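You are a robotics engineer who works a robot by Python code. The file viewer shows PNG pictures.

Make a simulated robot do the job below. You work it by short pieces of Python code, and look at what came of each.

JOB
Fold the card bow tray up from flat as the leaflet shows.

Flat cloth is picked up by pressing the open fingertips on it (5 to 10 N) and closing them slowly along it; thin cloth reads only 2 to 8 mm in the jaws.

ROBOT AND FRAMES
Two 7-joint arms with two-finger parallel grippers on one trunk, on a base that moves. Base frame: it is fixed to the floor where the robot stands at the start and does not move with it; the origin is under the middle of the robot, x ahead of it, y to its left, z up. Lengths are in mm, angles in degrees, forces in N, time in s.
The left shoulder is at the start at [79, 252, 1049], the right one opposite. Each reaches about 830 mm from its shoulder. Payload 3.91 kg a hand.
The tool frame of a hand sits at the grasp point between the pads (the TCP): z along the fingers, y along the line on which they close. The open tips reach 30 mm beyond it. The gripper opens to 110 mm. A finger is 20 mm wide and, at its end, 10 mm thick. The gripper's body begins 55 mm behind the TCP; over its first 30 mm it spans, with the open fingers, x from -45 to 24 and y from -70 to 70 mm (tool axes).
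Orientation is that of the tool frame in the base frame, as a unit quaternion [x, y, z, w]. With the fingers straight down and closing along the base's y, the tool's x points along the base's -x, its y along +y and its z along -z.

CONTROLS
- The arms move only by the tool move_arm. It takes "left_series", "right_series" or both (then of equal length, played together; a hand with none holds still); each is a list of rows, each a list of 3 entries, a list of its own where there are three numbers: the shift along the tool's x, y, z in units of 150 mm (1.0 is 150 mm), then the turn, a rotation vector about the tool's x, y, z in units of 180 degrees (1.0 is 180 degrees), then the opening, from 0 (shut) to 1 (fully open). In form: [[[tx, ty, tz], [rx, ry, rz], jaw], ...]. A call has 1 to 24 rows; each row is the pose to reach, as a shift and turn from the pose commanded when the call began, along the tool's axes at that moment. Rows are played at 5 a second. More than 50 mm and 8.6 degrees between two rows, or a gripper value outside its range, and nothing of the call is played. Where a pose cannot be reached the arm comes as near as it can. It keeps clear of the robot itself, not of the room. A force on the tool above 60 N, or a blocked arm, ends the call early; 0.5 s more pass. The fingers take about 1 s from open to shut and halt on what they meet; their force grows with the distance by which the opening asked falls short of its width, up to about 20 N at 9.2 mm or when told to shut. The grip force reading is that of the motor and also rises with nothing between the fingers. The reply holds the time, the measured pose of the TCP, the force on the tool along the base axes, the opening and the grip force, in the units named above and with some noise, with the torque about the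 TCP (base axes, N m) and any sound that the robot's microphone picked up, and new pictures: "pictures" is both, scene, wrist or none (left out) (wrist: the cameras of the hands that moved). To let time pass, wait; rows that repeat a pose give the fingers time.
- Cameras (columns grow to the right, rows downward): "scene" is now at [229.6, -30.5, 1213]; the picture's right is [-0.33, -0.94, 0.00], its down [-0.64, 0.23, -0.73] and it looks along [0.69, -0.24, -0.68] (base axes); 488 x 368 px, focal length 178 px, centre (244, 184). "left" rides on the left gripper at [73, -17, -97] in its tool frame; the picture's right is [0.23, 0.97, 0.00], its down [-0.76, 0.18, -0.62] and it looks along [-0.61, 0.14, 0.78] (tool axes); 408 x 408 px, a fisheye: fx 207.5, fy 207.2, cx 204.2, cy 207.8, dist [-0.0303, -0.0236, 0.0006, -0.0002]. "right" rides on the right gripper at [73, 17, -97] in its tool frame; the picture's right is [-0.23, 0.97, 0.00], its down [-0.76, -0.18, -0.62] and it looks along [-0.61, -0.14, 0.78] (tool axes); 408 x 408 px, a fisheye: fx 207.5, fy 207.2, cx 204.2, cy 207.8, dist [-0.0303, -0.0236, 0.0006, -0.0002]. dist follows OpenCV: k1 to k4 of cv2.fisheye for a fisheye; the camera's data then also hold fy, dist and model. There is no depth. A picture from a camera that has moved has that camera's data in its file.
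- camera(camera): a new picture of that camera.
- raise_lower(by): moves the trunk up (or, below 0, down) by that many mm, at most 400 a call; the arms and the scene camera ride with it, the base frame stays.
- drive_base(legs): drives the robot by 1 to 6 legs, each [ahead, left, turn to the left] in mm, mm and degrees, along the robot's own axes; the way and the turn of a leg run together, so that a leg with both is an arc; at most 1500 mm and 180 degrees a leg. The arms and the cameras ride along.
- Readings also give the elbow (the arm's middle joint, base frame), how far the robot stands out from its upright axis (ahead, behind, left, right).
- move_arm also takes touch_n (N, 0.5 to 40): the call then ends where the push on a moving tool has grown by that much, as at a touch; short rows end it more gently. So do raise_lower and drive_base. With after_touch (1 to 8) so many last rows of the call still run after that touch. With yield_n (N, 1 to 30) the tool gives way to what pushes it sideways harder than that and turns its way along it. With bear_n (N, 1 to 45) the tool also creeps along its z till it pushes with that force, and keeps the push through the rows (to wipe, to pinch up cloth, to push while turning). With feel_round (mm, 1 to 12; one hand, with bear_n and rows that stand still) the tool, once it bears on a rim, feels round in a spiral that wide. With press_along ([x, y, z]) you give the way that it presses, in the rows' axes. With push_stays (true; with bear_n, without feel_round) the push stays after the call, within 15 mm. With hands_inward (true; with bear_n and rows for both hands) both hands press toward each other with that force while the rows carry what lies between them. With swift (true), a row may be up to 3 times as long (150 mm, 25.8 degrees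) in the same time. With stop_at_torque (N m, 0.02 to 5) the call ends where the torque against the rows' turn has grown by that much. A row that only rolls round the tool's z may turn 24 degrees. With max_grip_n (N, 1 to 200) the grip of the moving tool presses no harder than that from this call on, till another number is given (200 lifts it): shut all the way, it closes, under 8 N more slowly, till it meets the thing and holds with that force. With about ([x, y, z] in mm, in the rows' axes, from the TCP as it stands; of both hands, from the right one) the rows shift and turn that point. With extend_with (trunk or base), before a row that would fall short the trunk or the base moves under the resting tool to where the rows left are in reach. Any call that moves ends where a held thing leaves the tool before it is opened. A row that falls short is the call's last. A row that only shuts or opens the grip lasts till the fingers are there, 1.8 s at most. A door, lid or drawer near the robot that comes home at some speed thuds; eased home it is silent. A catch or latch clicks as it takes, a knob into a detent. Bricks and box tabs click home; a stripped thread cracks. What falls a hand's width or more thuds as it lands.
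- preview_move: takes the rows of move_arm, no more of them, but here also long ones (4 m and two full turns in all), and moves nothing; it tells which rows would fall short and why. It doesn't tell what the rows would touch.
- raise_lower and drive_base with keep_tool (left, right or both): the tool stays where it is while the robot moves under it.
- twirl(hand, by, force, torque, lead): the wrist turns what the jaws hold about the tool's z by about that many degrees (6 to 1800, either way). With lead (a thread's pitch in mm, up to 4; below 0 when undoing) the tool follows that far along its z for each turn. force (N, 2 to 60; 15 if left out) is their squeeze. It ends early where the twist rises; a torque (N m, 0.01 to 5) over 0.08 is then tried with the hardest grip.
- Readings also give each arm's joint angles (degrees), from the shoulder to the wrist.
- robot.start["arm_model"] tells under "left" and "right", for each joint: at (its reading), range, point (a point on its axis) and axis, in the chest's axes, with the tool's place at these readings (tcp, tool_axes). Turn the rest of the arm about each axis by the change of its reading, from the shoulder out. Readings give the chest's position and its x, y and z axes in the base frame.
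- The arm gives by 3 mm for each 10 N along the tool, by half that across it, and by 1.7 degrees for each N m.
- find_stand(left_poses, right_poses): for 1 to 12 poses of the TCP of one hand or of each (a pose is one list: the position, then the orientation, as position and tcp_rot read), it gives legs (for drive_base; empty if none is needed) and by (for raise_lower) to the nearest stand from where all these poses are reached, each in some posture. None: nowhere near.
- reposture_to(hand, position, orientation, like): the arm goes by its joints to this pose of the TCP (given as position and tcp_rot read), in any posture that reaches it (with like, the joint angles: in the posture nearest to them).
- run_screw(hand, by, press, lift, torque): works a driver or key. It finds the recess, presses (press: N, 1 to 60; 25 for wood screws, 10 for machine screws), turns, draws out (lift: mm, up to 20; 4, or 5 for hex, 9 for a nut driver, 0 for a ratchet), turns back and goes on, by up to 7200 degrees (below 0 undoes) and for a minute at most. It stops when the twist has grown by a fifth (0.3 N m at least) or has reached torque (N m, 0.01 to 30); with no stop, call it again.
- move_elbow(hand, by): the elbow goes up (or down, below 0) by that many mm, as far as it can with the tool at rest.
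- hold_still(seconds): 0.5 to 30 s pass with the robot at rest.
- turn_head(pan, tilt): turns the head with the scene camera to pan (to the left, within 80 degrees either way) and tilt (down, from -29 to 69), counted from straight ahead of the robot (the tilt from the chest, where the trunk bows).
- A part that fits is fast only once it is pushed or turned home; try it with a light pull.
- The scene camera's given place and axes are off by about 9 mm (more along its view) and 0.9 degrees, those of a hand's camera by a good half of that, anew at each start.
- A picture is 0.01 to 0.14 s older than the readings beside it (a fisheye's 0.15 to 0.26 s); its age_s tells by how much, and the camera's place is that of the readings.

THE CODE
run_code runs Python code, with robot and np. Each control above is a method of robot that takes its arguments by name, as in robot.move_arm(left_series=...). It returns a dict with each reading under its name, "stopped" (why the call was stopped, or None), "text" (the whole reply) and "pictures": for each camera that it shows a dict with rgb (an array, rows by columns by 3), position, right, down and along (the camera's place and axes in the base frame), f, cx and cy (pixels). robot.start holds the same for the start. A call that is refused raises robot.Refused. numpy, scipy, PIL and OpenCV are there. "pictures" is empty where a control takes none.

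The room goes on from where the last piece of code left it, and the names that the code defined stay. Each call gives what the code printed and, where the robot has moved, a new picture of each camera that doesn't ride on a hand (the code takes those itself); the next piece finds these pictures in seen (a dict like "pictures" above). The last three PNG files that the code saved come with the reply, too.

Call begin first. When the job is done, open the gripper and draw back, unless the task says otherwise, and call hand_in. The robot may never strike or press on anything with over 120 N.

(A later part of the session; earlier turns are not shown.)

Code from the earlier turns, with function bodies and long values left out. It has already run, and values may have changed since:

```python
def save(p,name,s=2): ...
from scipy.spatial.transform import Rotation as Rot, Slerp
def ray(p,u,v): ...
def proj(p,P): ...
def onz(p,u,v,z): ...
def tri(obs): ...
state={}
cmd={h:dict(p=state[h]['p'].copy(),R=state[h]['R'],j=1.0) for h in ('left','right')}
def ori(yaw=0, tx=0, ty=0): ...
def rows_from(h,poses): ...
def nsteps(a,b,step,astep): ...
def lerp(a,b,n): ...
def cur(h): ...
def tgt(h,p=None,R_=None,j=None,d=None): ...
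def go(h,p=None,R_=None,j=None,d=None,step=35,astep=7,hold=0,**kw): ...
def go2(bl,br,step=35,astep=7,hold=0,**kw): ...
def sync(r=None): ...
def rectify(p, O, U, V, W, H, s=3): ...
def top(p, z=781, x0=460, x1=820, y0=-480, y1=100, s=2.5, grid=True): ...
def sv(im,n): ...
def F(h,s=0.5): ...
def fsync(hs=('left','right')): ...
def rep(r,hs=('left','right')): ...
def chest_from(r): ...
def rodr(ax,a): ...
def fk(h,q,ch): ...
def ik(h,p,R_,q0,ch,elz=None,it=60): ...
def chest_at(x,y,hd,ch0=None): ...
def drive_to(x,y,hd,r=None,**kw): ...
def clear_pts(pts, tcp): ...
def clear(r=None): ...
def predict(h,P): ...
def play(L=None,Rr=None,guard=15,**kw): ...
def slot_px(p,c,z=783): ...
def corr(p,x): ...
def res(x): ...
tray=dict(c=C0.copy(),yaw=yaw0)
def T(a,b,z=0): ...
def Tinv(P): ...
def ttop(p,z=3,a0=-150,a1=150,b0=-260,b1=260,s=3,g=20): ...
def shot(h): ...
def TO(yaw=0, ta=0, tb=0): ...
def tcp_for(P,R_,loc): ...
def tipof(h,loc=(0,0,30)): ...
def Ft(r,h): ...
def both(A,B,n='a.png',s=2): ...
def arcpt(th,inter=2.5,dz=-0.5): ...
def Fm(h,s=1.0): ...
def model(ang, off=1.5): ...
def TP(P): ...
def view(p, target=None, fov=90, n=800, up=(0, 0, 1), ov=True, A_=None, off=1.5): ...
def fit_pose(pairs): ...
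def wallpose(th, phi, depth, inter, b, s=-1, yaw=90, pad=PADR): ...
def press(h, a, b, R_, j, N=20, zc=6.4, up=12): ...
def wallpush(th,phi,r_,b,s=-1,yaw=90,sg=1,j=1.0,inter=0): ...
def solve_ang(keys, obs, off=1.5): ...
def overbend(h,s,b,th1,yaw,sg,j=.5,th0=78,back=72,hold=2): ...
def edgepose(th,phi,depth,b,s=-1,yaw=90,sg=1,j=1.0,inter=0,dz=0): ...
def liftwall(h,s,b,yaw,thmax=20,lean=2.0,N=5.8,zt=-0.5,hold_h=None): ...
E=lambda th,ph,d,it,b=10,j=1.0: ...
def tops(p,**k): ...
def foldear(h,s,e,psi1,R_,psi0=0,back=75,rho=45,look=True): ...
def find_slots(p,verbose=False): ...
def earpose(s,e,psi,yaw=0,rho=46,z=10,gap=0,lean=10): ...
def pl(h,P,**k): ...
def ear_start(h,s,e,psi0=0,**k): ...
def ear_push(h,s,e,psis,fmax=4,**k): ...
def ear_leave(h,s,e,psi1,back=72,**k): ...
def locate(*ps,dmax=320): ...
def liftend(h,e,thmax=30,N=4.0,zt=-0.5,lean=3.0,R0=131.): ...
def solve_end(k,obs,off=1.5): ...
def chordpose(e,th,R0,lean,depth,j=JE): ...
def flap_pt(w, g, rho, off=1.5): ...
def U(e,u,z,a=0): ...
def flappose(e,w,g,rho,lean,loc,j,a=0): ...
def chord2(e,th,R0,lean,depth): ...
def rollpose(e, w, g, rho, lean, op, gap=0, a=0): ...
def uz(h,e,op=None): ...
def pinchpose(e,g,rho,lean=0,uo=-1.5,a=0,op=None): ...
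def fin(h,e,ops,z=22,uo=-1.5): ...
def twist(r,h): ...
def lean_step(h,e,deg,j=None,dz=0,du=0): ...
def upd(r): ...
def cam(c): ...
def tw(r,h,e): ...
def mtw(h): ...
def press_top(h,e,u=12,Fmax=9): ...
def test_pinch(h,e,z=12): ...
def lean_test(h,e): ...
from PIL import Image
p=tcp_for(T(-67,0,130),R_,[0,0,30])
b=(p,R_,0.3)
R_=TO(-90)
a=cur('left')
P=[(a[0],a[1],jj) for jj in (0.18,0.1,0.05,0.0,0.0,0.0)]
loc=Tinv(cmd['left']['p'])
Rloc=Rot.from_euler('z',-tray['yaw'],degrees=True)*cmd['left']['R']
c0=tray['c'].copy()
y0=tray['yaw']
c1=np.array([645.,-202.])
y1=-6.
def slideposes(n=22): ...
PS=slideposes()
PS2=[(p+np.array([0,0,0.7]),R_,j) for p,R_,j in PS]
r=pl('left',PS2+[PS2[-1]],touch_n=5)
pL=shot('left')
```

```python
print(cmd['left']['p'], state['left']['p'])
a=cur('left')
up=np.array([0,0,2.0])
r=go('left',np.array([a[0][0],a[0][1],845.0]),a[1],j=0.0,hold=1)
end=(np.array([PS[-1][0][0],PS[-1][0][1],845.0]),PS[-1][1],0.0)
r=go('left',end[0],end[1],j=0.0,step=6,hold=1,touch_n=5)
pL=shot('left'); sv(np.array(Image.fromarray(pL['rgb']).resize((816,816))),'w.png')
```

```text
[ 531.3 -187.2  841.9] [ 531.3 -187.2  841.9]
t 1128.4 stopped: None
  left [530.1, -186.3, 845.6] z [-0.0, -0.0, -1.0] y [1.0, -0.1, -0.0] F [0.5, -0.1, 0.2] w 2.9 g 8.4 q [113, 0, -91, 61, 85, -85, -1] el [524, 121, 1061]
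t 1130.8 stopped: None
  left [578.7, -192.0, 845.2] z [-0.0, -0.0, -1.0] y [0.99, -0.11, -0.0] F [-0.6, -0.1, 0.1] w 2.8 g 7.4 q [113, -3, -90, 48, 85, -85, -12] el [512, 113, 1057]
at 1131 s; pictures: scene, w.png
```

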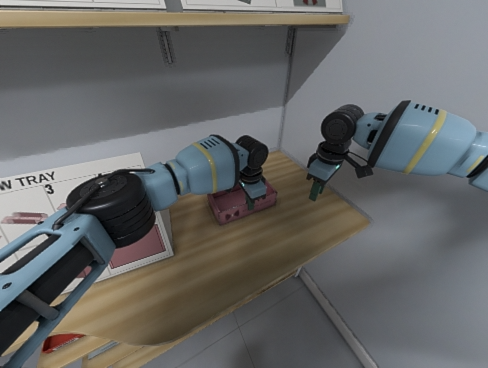

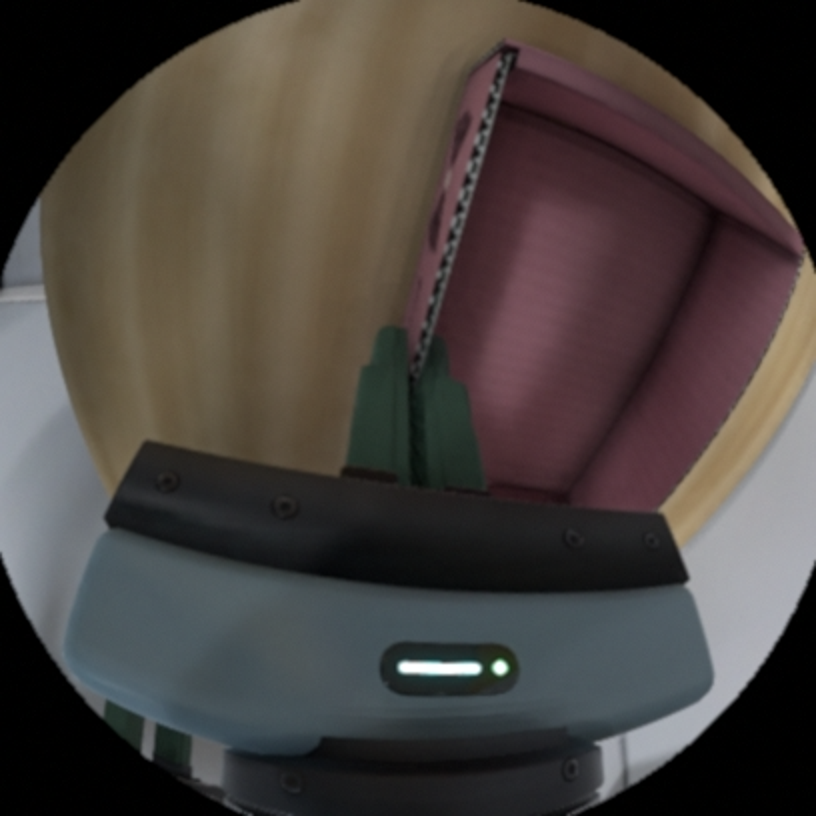

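```python
tray['c']=c1.copy(); tray['yaw']=y1
a=cur('left')
r=go('left',np.array([a[0][0],a[0][1],843.2]),a[1],j=0.0,hold=1,quiet=True)
a=cur('left')
r=pl('left',[(a[0],a[1],jj) for jj in (0.08,0.16,0.27,0.27,0.27)],max_grip_n=200)
r=go('left',a[0]+np.array([0,0,50]),a[1],j=0.27,step=15,quiet=True)
R_=TO(-90)
r=go('left',tcp_for(T(-30,-40,130),R_,[0,0,30]),R_,j=0.9,hold=3)
pL=shot('left')
sv(ttop(pL,z=64,a0=-120,a1=120,b0=-160,b1=160,s=4,g=20),'t.png')
sv(np.array(Image.fromarray(pL['rgb']).resize((816,816))),'w.png')
clear()
```

```text
t 1133.6 stopped: None
  left [579.8, -190.7, 844.0] z [-0.0, -0.0, -1.0] y [0.99, -0.11, 0.0] F [0.0, -0.6, 0.1] w 29.3 g 0.0 q [113, -3, -90, 47, 85, -85, -12] el [513, 110, 1060]
  ## t 1136.0 left hand out of reach, approached as far as the arm can: row 2 (row 2: the arm is stretched; short by 9.0 mm and 0.0 degrees)
t 1136.0 stopped: None
  left [595.3, -217.3, 920.6] z [-0.0, -0.0, -1.0] y [0.99, -0.11, 0.0] F [-0.7, 0.1, -0.7] w 99.3 g 0.0 q [120, -14, -85, 26, 86, -92, -24] el [472, 65, 1102]
  >> left hand out of reach, approached as far as the arm can: row 2 (row 2: the arm is stretched; short by 9.0 mm and 0.0 degrees)
  clear left {'wall': 267, 'leaf': 174, 'shelf': 113, 'table': 155}
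  clear right {'wall': 61, 'leaf': 401, 'shelf': 201, 'table': 163}
at 1137 s; pictures: scene, t.png, w.png
```

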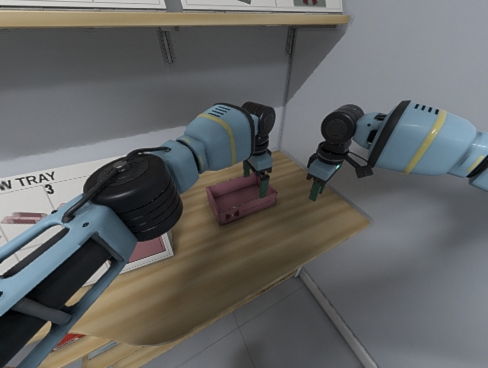

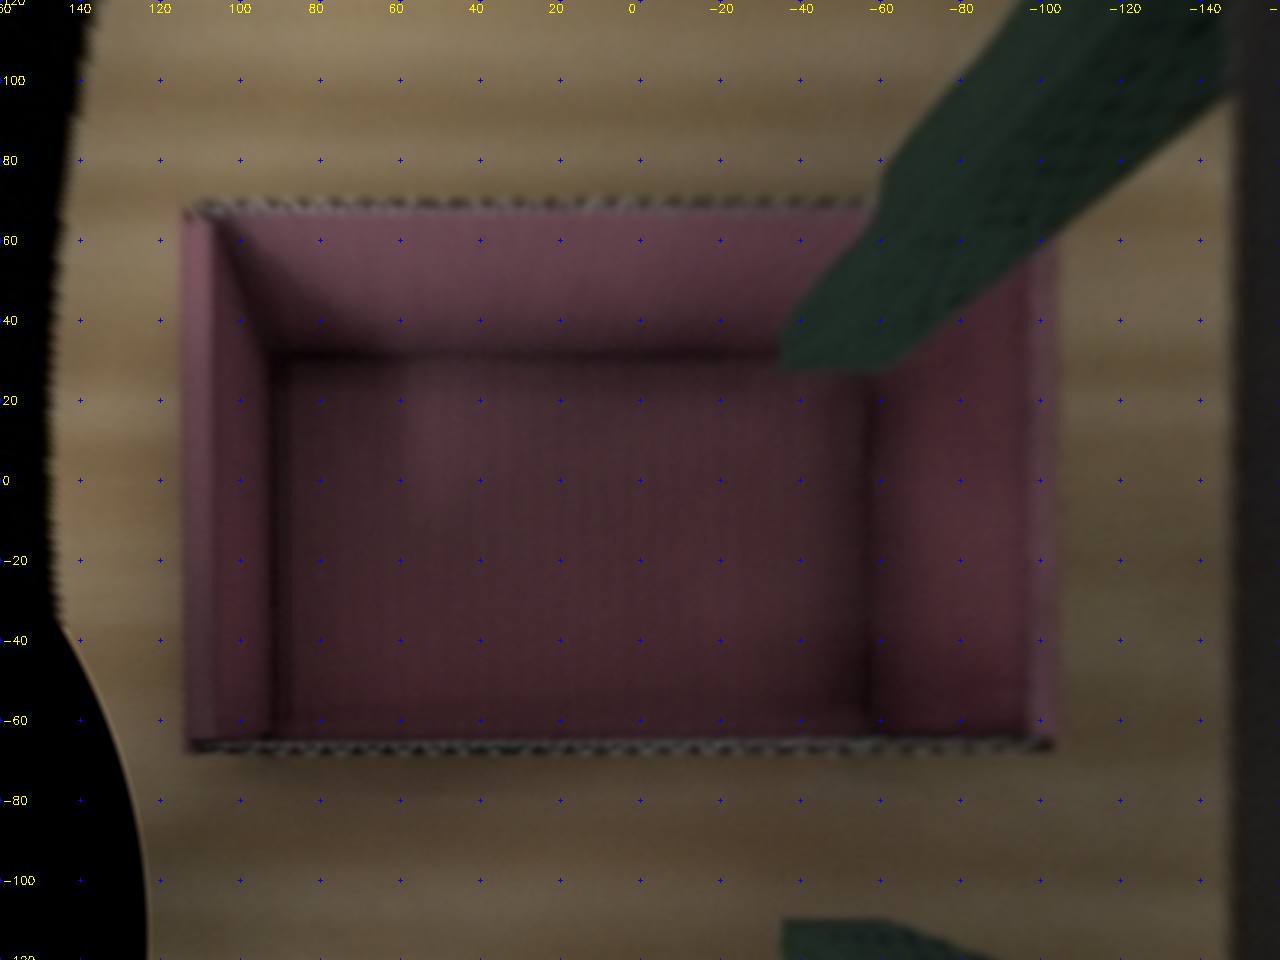

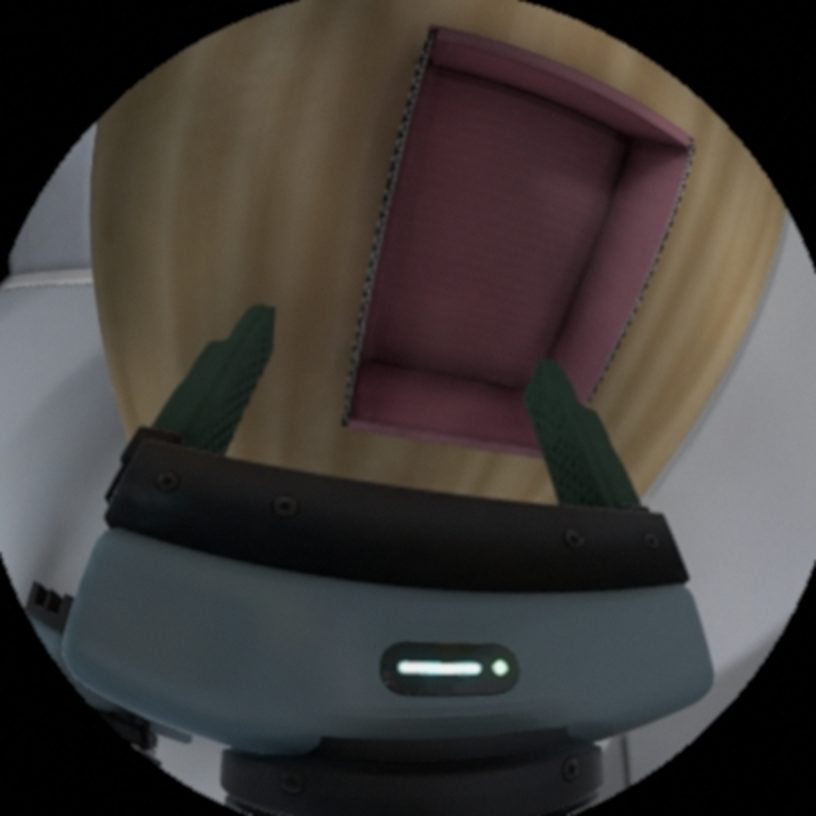

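```python
c=Tinv(np.array(pL['position'])); print('cam',c)
k=(c[2]-3)/(c[2]-64)
print('feet',c[1]+(92-c[1])*k,c[1]+(-57.5-c[1])*k,'tops 106.5 -97; far foot',c[0]+(31.5-c[0])*k,'top 67.5')
fsync()
bl=(np.array([430.,20.,960.]),ori(-30,0,0),1.0)
br=(np.array([400.,-270.,960.]),cmd['right']['R'],1.0)
for h,b in (('left',bl),('right',br)):
    a=cur(h); print(h,predict(h,lerp(a,b,nsteps(a,b,35,7))))
```

```text
cam [-66.4  53.9 243.9]
feet 104.93217703193389 -95.25601164270284 tops 106.5 -97; far foot 64.68682060823498 top 67.5
left ({'wall': 292, 'leaf': 117, 'shelf': 118, 'table': 160}, 16, np.float64(0.1), array([120.2,  28.9, -79.6, 124.5,  96.1, -98.6,  98. ]), array([ 593.4,  277.2, 1101.1]))
right ({'wall': 50, 'leaf': 376, 'shelf': 212, 'table': 175}, 25, np.float64(0.1), array([130.6,  40.4, -94.2, 104.6,  98.4, -89.9,  16.9]), array([ 122. , -408.7, 1142.6]))
at 1137 s; pictures: scene
```

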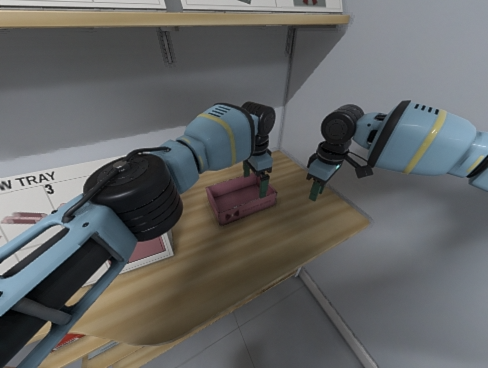

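```python
tray['c']=T(1,4.7,0)[:2]; print(tray)
for h,e in (('left',1),('right',-1)):
    for ta in (0,-10,-20):
        R_=TO(0,ta,0)
        P1=(tcp_for(T(0,e*105,100),R_,[0,0,30]),R_,0.27); P2=(tcp_for(T(0,e*105,12),R_,[0,0,30]),R_,0.27)
        a=cur(h); P=lerp(a,P1,nsteps(a,P1,35,7))+lerp(P1,P2,4)
        print(h,ta,predict(h,P))
```

```text
{'c': array([ 646.5, -197.4]), 'yaw': -6.0}
left 0 ({'wall': 279, 'leaf': 33, 'shelf': 103, 'table': 58}, 13, np.float64(0.1), array([110.2,  15. , -87.4,  61.6,  81.6, -85.6,  72.7]), array([ 568.3,  201.1, 1040.1]))
left -10 ({'wall': 281, 'leaf': 47, 'shelf': 112, 'table': 56}, 15, np.float64(0.2), array([111. ,  17.4, -90.6,  72.1,  72.8, -82.7,  82.2]), array([ 573.8,  214.2, 1043.3]))
left -20 ({'wall': 282, 'leaf': 60, 'shelf': 113, 'table': 51}, 15, np.float64(0.1), array([111.4,  18.5, -93.8,  80.1,  62.8, -82.1,  91.1]), array([ 576. ,  220. , 1044.2]))
right 0 ({'wall': 78, 'leaf': 289, 'shelf': 111, 'table': 59}, 0, np.float64(35.3), array([112.6, -13.6, -97.3,   2. ,  96. , -82.6, -10.3]), array([ 318.4, -178. , 1050. ]))
right -10 ({'wall': 74, 'leaf': 296, 'shelf': 129, 'table': 56}, 21, np.float64(0.1), array([113.2,  -2.1, -95.6,  24.6,  91.8, -71.6,   1. ]), array([ 297.1, -241.3, 1052.6]))
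right -20 ({'wall': 70, 'leaf': 298, 'shelf': 152, 'table': 51}, 30, np.float64(0.0), array([113.3,  11.2, -96.3,  50.9,  84.1, -60.6,  16.1]), array([ 256.9, -307.2, 1052.4]))
at 1137 s; pictures: none, as the robot has not moved
```

```python
def test_pinch2(h,e,z=13,ta=-15):
    R_=TO(0,ta,0)
    go(h,tcp_for(U(e,3,105),R_,[0,0,30]),R_,j=30/110,step=20,hold=1,quiet=True)
    go(h,tcp_for(U(e,3,88),R_,[0,0,30]),R_,j=30/110,step=20,hold=3,quiet=True); fsync([h])
    r=go(h,tcp_for(U(e,3,z),R_,[0,0,30]),R_,step=10,hold=2,quiet=True,touch_n=4)
    if r['stopped']: print('STOP',r['stopped']); return
    for op in (13,8.5,5,1.5,14,30):
        r=go(h,j=op/110,hold=4,quiet=True); print(h,op,r[h+'_width'],r[h+'_gripper_force'],uz(h,e),Ft(r,h))
    go(h,d=[0,0,90],step=12,quiet=True)
test_pinch2('left',1)
pL=shot('left')
sv(np.array(Image.fromarray(pL['rgb']).resize((816,816))),'w.png')
```

```text
left 13 13.2 0.1 inner pad (10.5, 12.1) outer pad (-2.7, 12.2) [ 0.2 -0.3  0.2]
left 8.5 9.8 2.4 inner pad (8.8, 12.1) outer pad (-1.0, 12.2) [ 0.1 -1.1 -0.2]
left 5 9.4 9.9 inner pad (8.7, 12.1) outer pad (-0.7, 12.1) [ 0.2 -0.8  0.1]
left 1.5 8.9 20.4 inner pad (8.5, 12.1) outer pad (-0.4, 12.1) [ 0.4 -0.3 -0.6]
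left 14 14.0 0.0 inner pad (11.1, 12.1) outer pad (-2.9, 12.1) [1.2 0.3 1. ]
left 30 30.1 0.1 inner pad (19.1, 12.1) outer pad (-11.0, 12.2) [-0.1  0.1  0.9]
at 1157 s; pictures: scene, w.png
```

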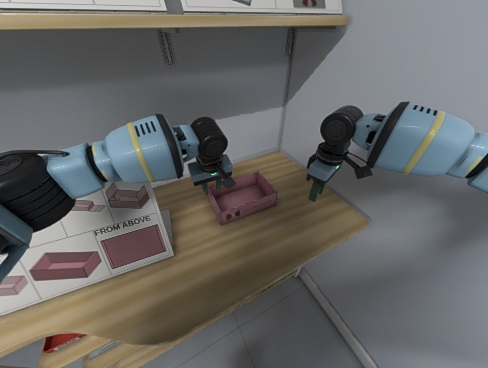

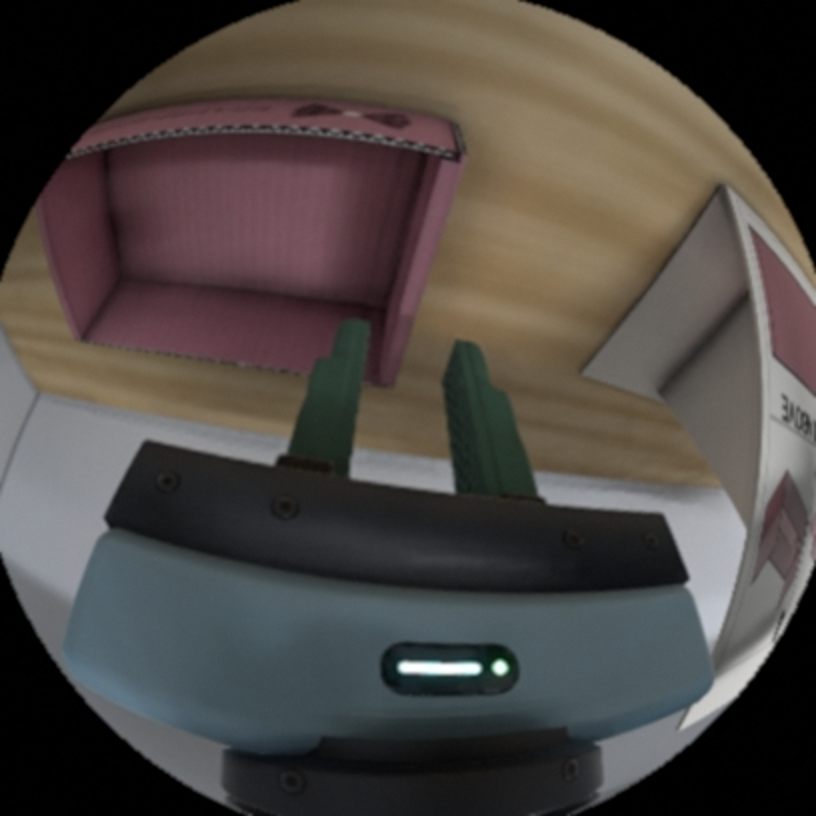

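```python
go('left',np.array([560.,-70.,950.]),TO(-10,-10,0),j=0.3,quiet=True)
go('left',np.array([450.,0.,960.]),ori(-30,0,0),j=1.0,hold=2)
sv(top(pL,z=781,x0=500,x1=820,y0=-350,y1=150,s=2.5),'t.png')
test_pinch2('right',-1)
pR=shot('right')
sv(np.array(Image.fromarray(pR['rgb']).resize((816,816))),'w.png')
clear()
```

```text
t 1159.4 stopped: None
  left [449.0, -0.8, 959.6] z [0.0, -0.0, -1.0] y [0.5, 0.87, 0.0] F [0.2, 0.1, 0.6] w 109.8 g 0.2 q [122, 27, -82, 118, 95, -96, 93] el [588, 267, 1111]
right 13 13.1 0.1 inner pad (11.1, 12.5) outer pad (-2.0, 12.4) [-0.4 -0.5  0.6]
right 8.5 9.4 2.3 inner pad (9.2, 12.4) outer pad (-0.2, 12.3) [ 0.1 -0.1  0.5]
right 5 9.5 9.5 inner pad (9.2, 12.3) outer pad (-0.3, 12.3) [ 0.6 -0.9  0.5]
right 1.5 9.1 19.6 inner pad (9.1, 12.3) outer pad (-0.0, 12.3) [-0.9 -0.6 -0.4]
right 14 14.2 0.0 inner pad (11.6, 12.4) outer pad (-2.6, 12.3) [-1.1 -1.  -0.6]
right 30 29.9 0.1 inner pad (19.5, 12.5) outer pad (-10.4, 12.4) [ 0.8 -0.2 -0.7]
  clear left {'wall': 479, 'leaf': 126, 'shelf': 118, 'table': 195}
  clear right {'wall': 171, 'leaf': 299, 'shelf': 130, 'table': 144}
at 1178 s; pictures: scene, t.png, w.png
```

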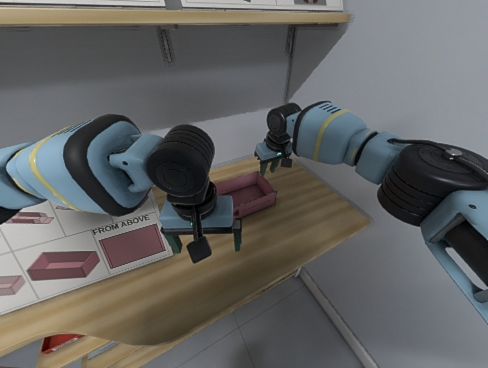

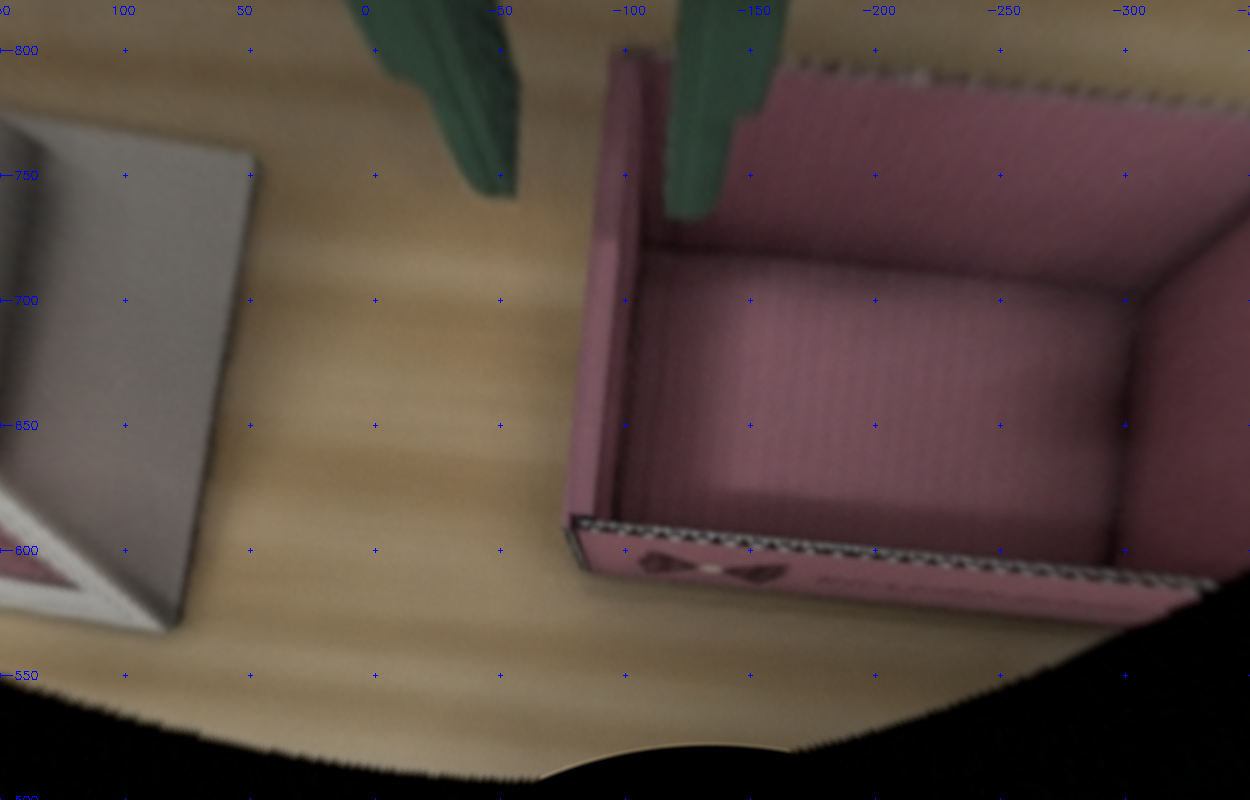

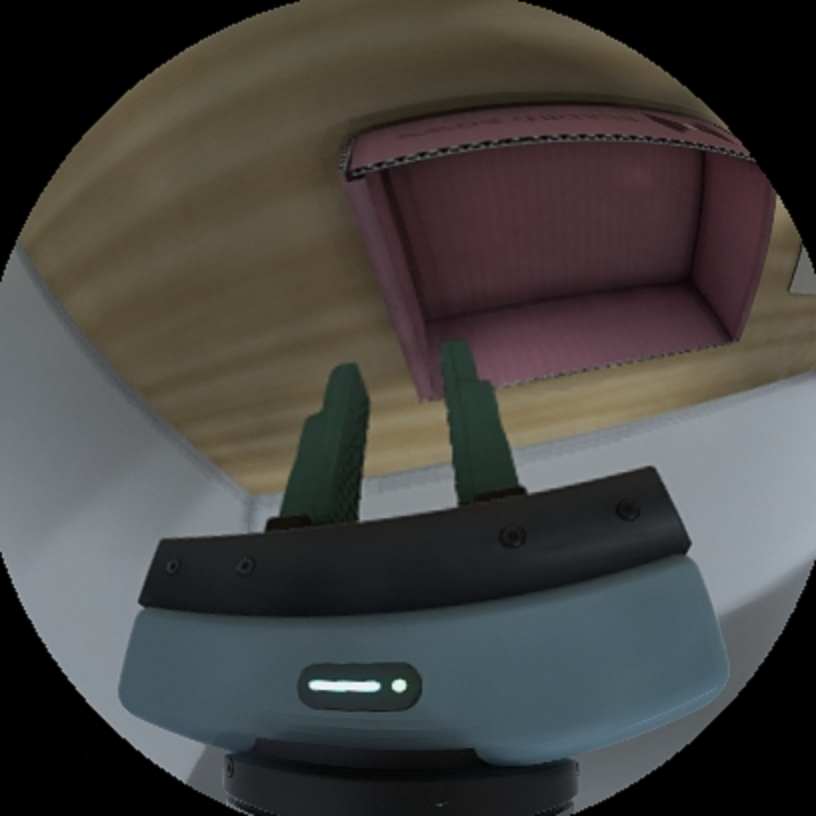

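```python
br=(np.array([440.,-300.,950.]),TO(0,-10,0),1.0)
a=cur('right'); print(predict('right',lerp(a,br,nsteps(a,br,35,7))))
go('right',br[0],br[1],j=1.0,hold=2)
bl=(np.array([440.,70.,950.]),ori(-30,0,0),1.0)
a=cur('left'); print(predict('left',lerp(a,bl,nsteps(a,bl,35,7))))
go('left',bl[0],bl[1],j=1.0,hold=2)
r=upd(robot.hold_still(seconds=20)); clear(r)
ps=cam('scene')
sv(np.array(Image.fromarray(ps['rgb'][110:300,60:360]).resize((1200,760),Image.BICUBIC)),'s.png')
pL=shot('left'); pR=shot('right')
sv(np.array(Image.fromarray(np.hstack([pL['rgb'],pR['rgb']])).resize((1632,816))),'w.png')
```

```text
({'wall': 49, 'leaf': 309, 'shelf': 141, 'table': 151}, 34, np.float64(0.2), array([130.5,  41. , -96.3, 100.5,  92.2, -80.7,  33.5]), array([ 119.9, -409.6, 1137.9]))
t 1180.2 stopped: None
  right [443.0, -299.5, 950.2] z [0.18, -0.02, -0.98] y [0.1, 0.99, 0.0] F [-0.6, -0.4, 0.7] w 110.0 g 0.1 q [127, 40, -92, 100, 90, -82, 33] el [123, -412, 1127]
({'wall': 505, 'leaf': 125, 'shelf': 118, 'table': 186}, 12, np.float64(0.0), array([122.2,  38.4, -82.2, 132.5,  97.3, -95.6,  96.5]), array([ 597.8,  333.1, 1106.2]))
t 1181.5 stopped: None
  left [439.1, 67.3, 951.3] z [0.0, 0.0, -1.0] y [0.5, 0.87, 0.0] F [0.8, 0.4, -1.4] w 109.8 g 0.1 q [121, 37, -81, 132, 97, -96, 97] el [597, 330, 1106]
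  clear left {'wall': 548, 'leaf': 124, 'shelf': 123, 'table': 186}
  clear right {'wall': 49, 'leaf': 379, 'shelf': 231, 'table': 184}
at 1202 s; pictures: scene, s.png, w.png
```

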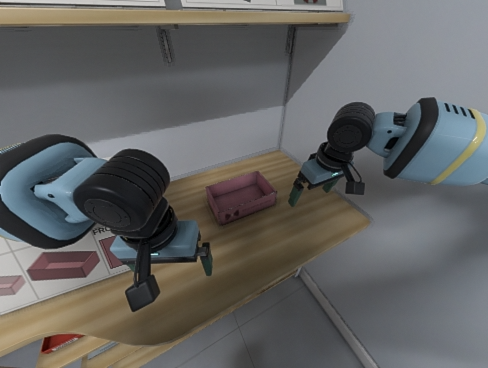

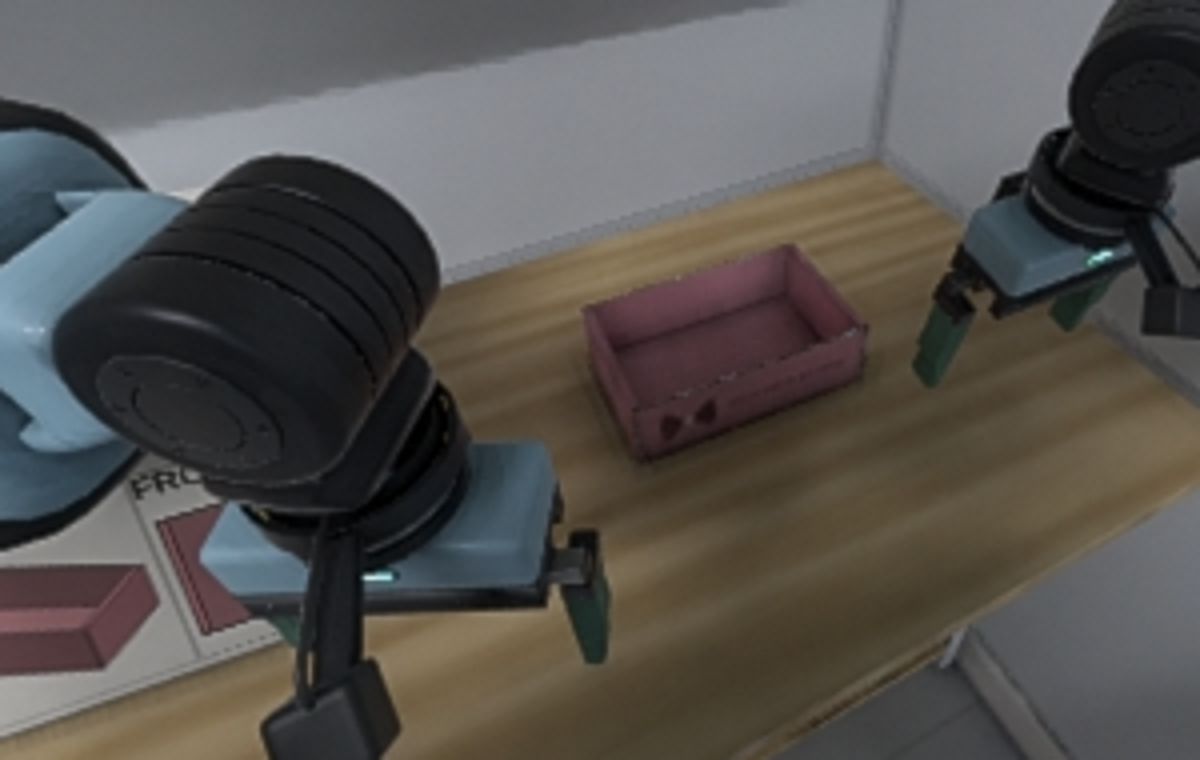

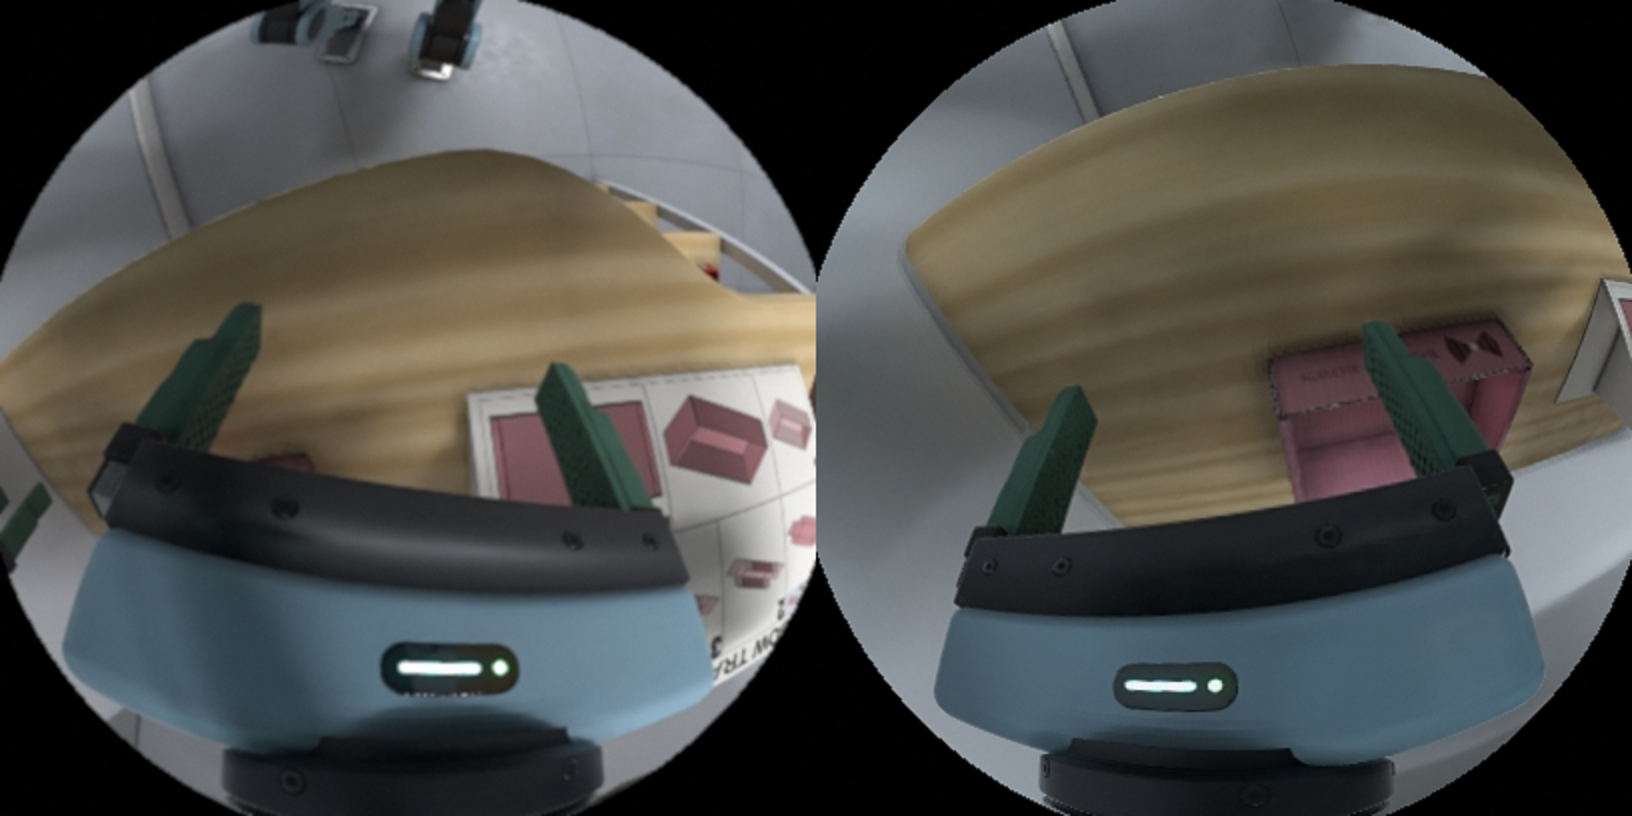

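Request:
hand_in()

```text
Handed in.
```

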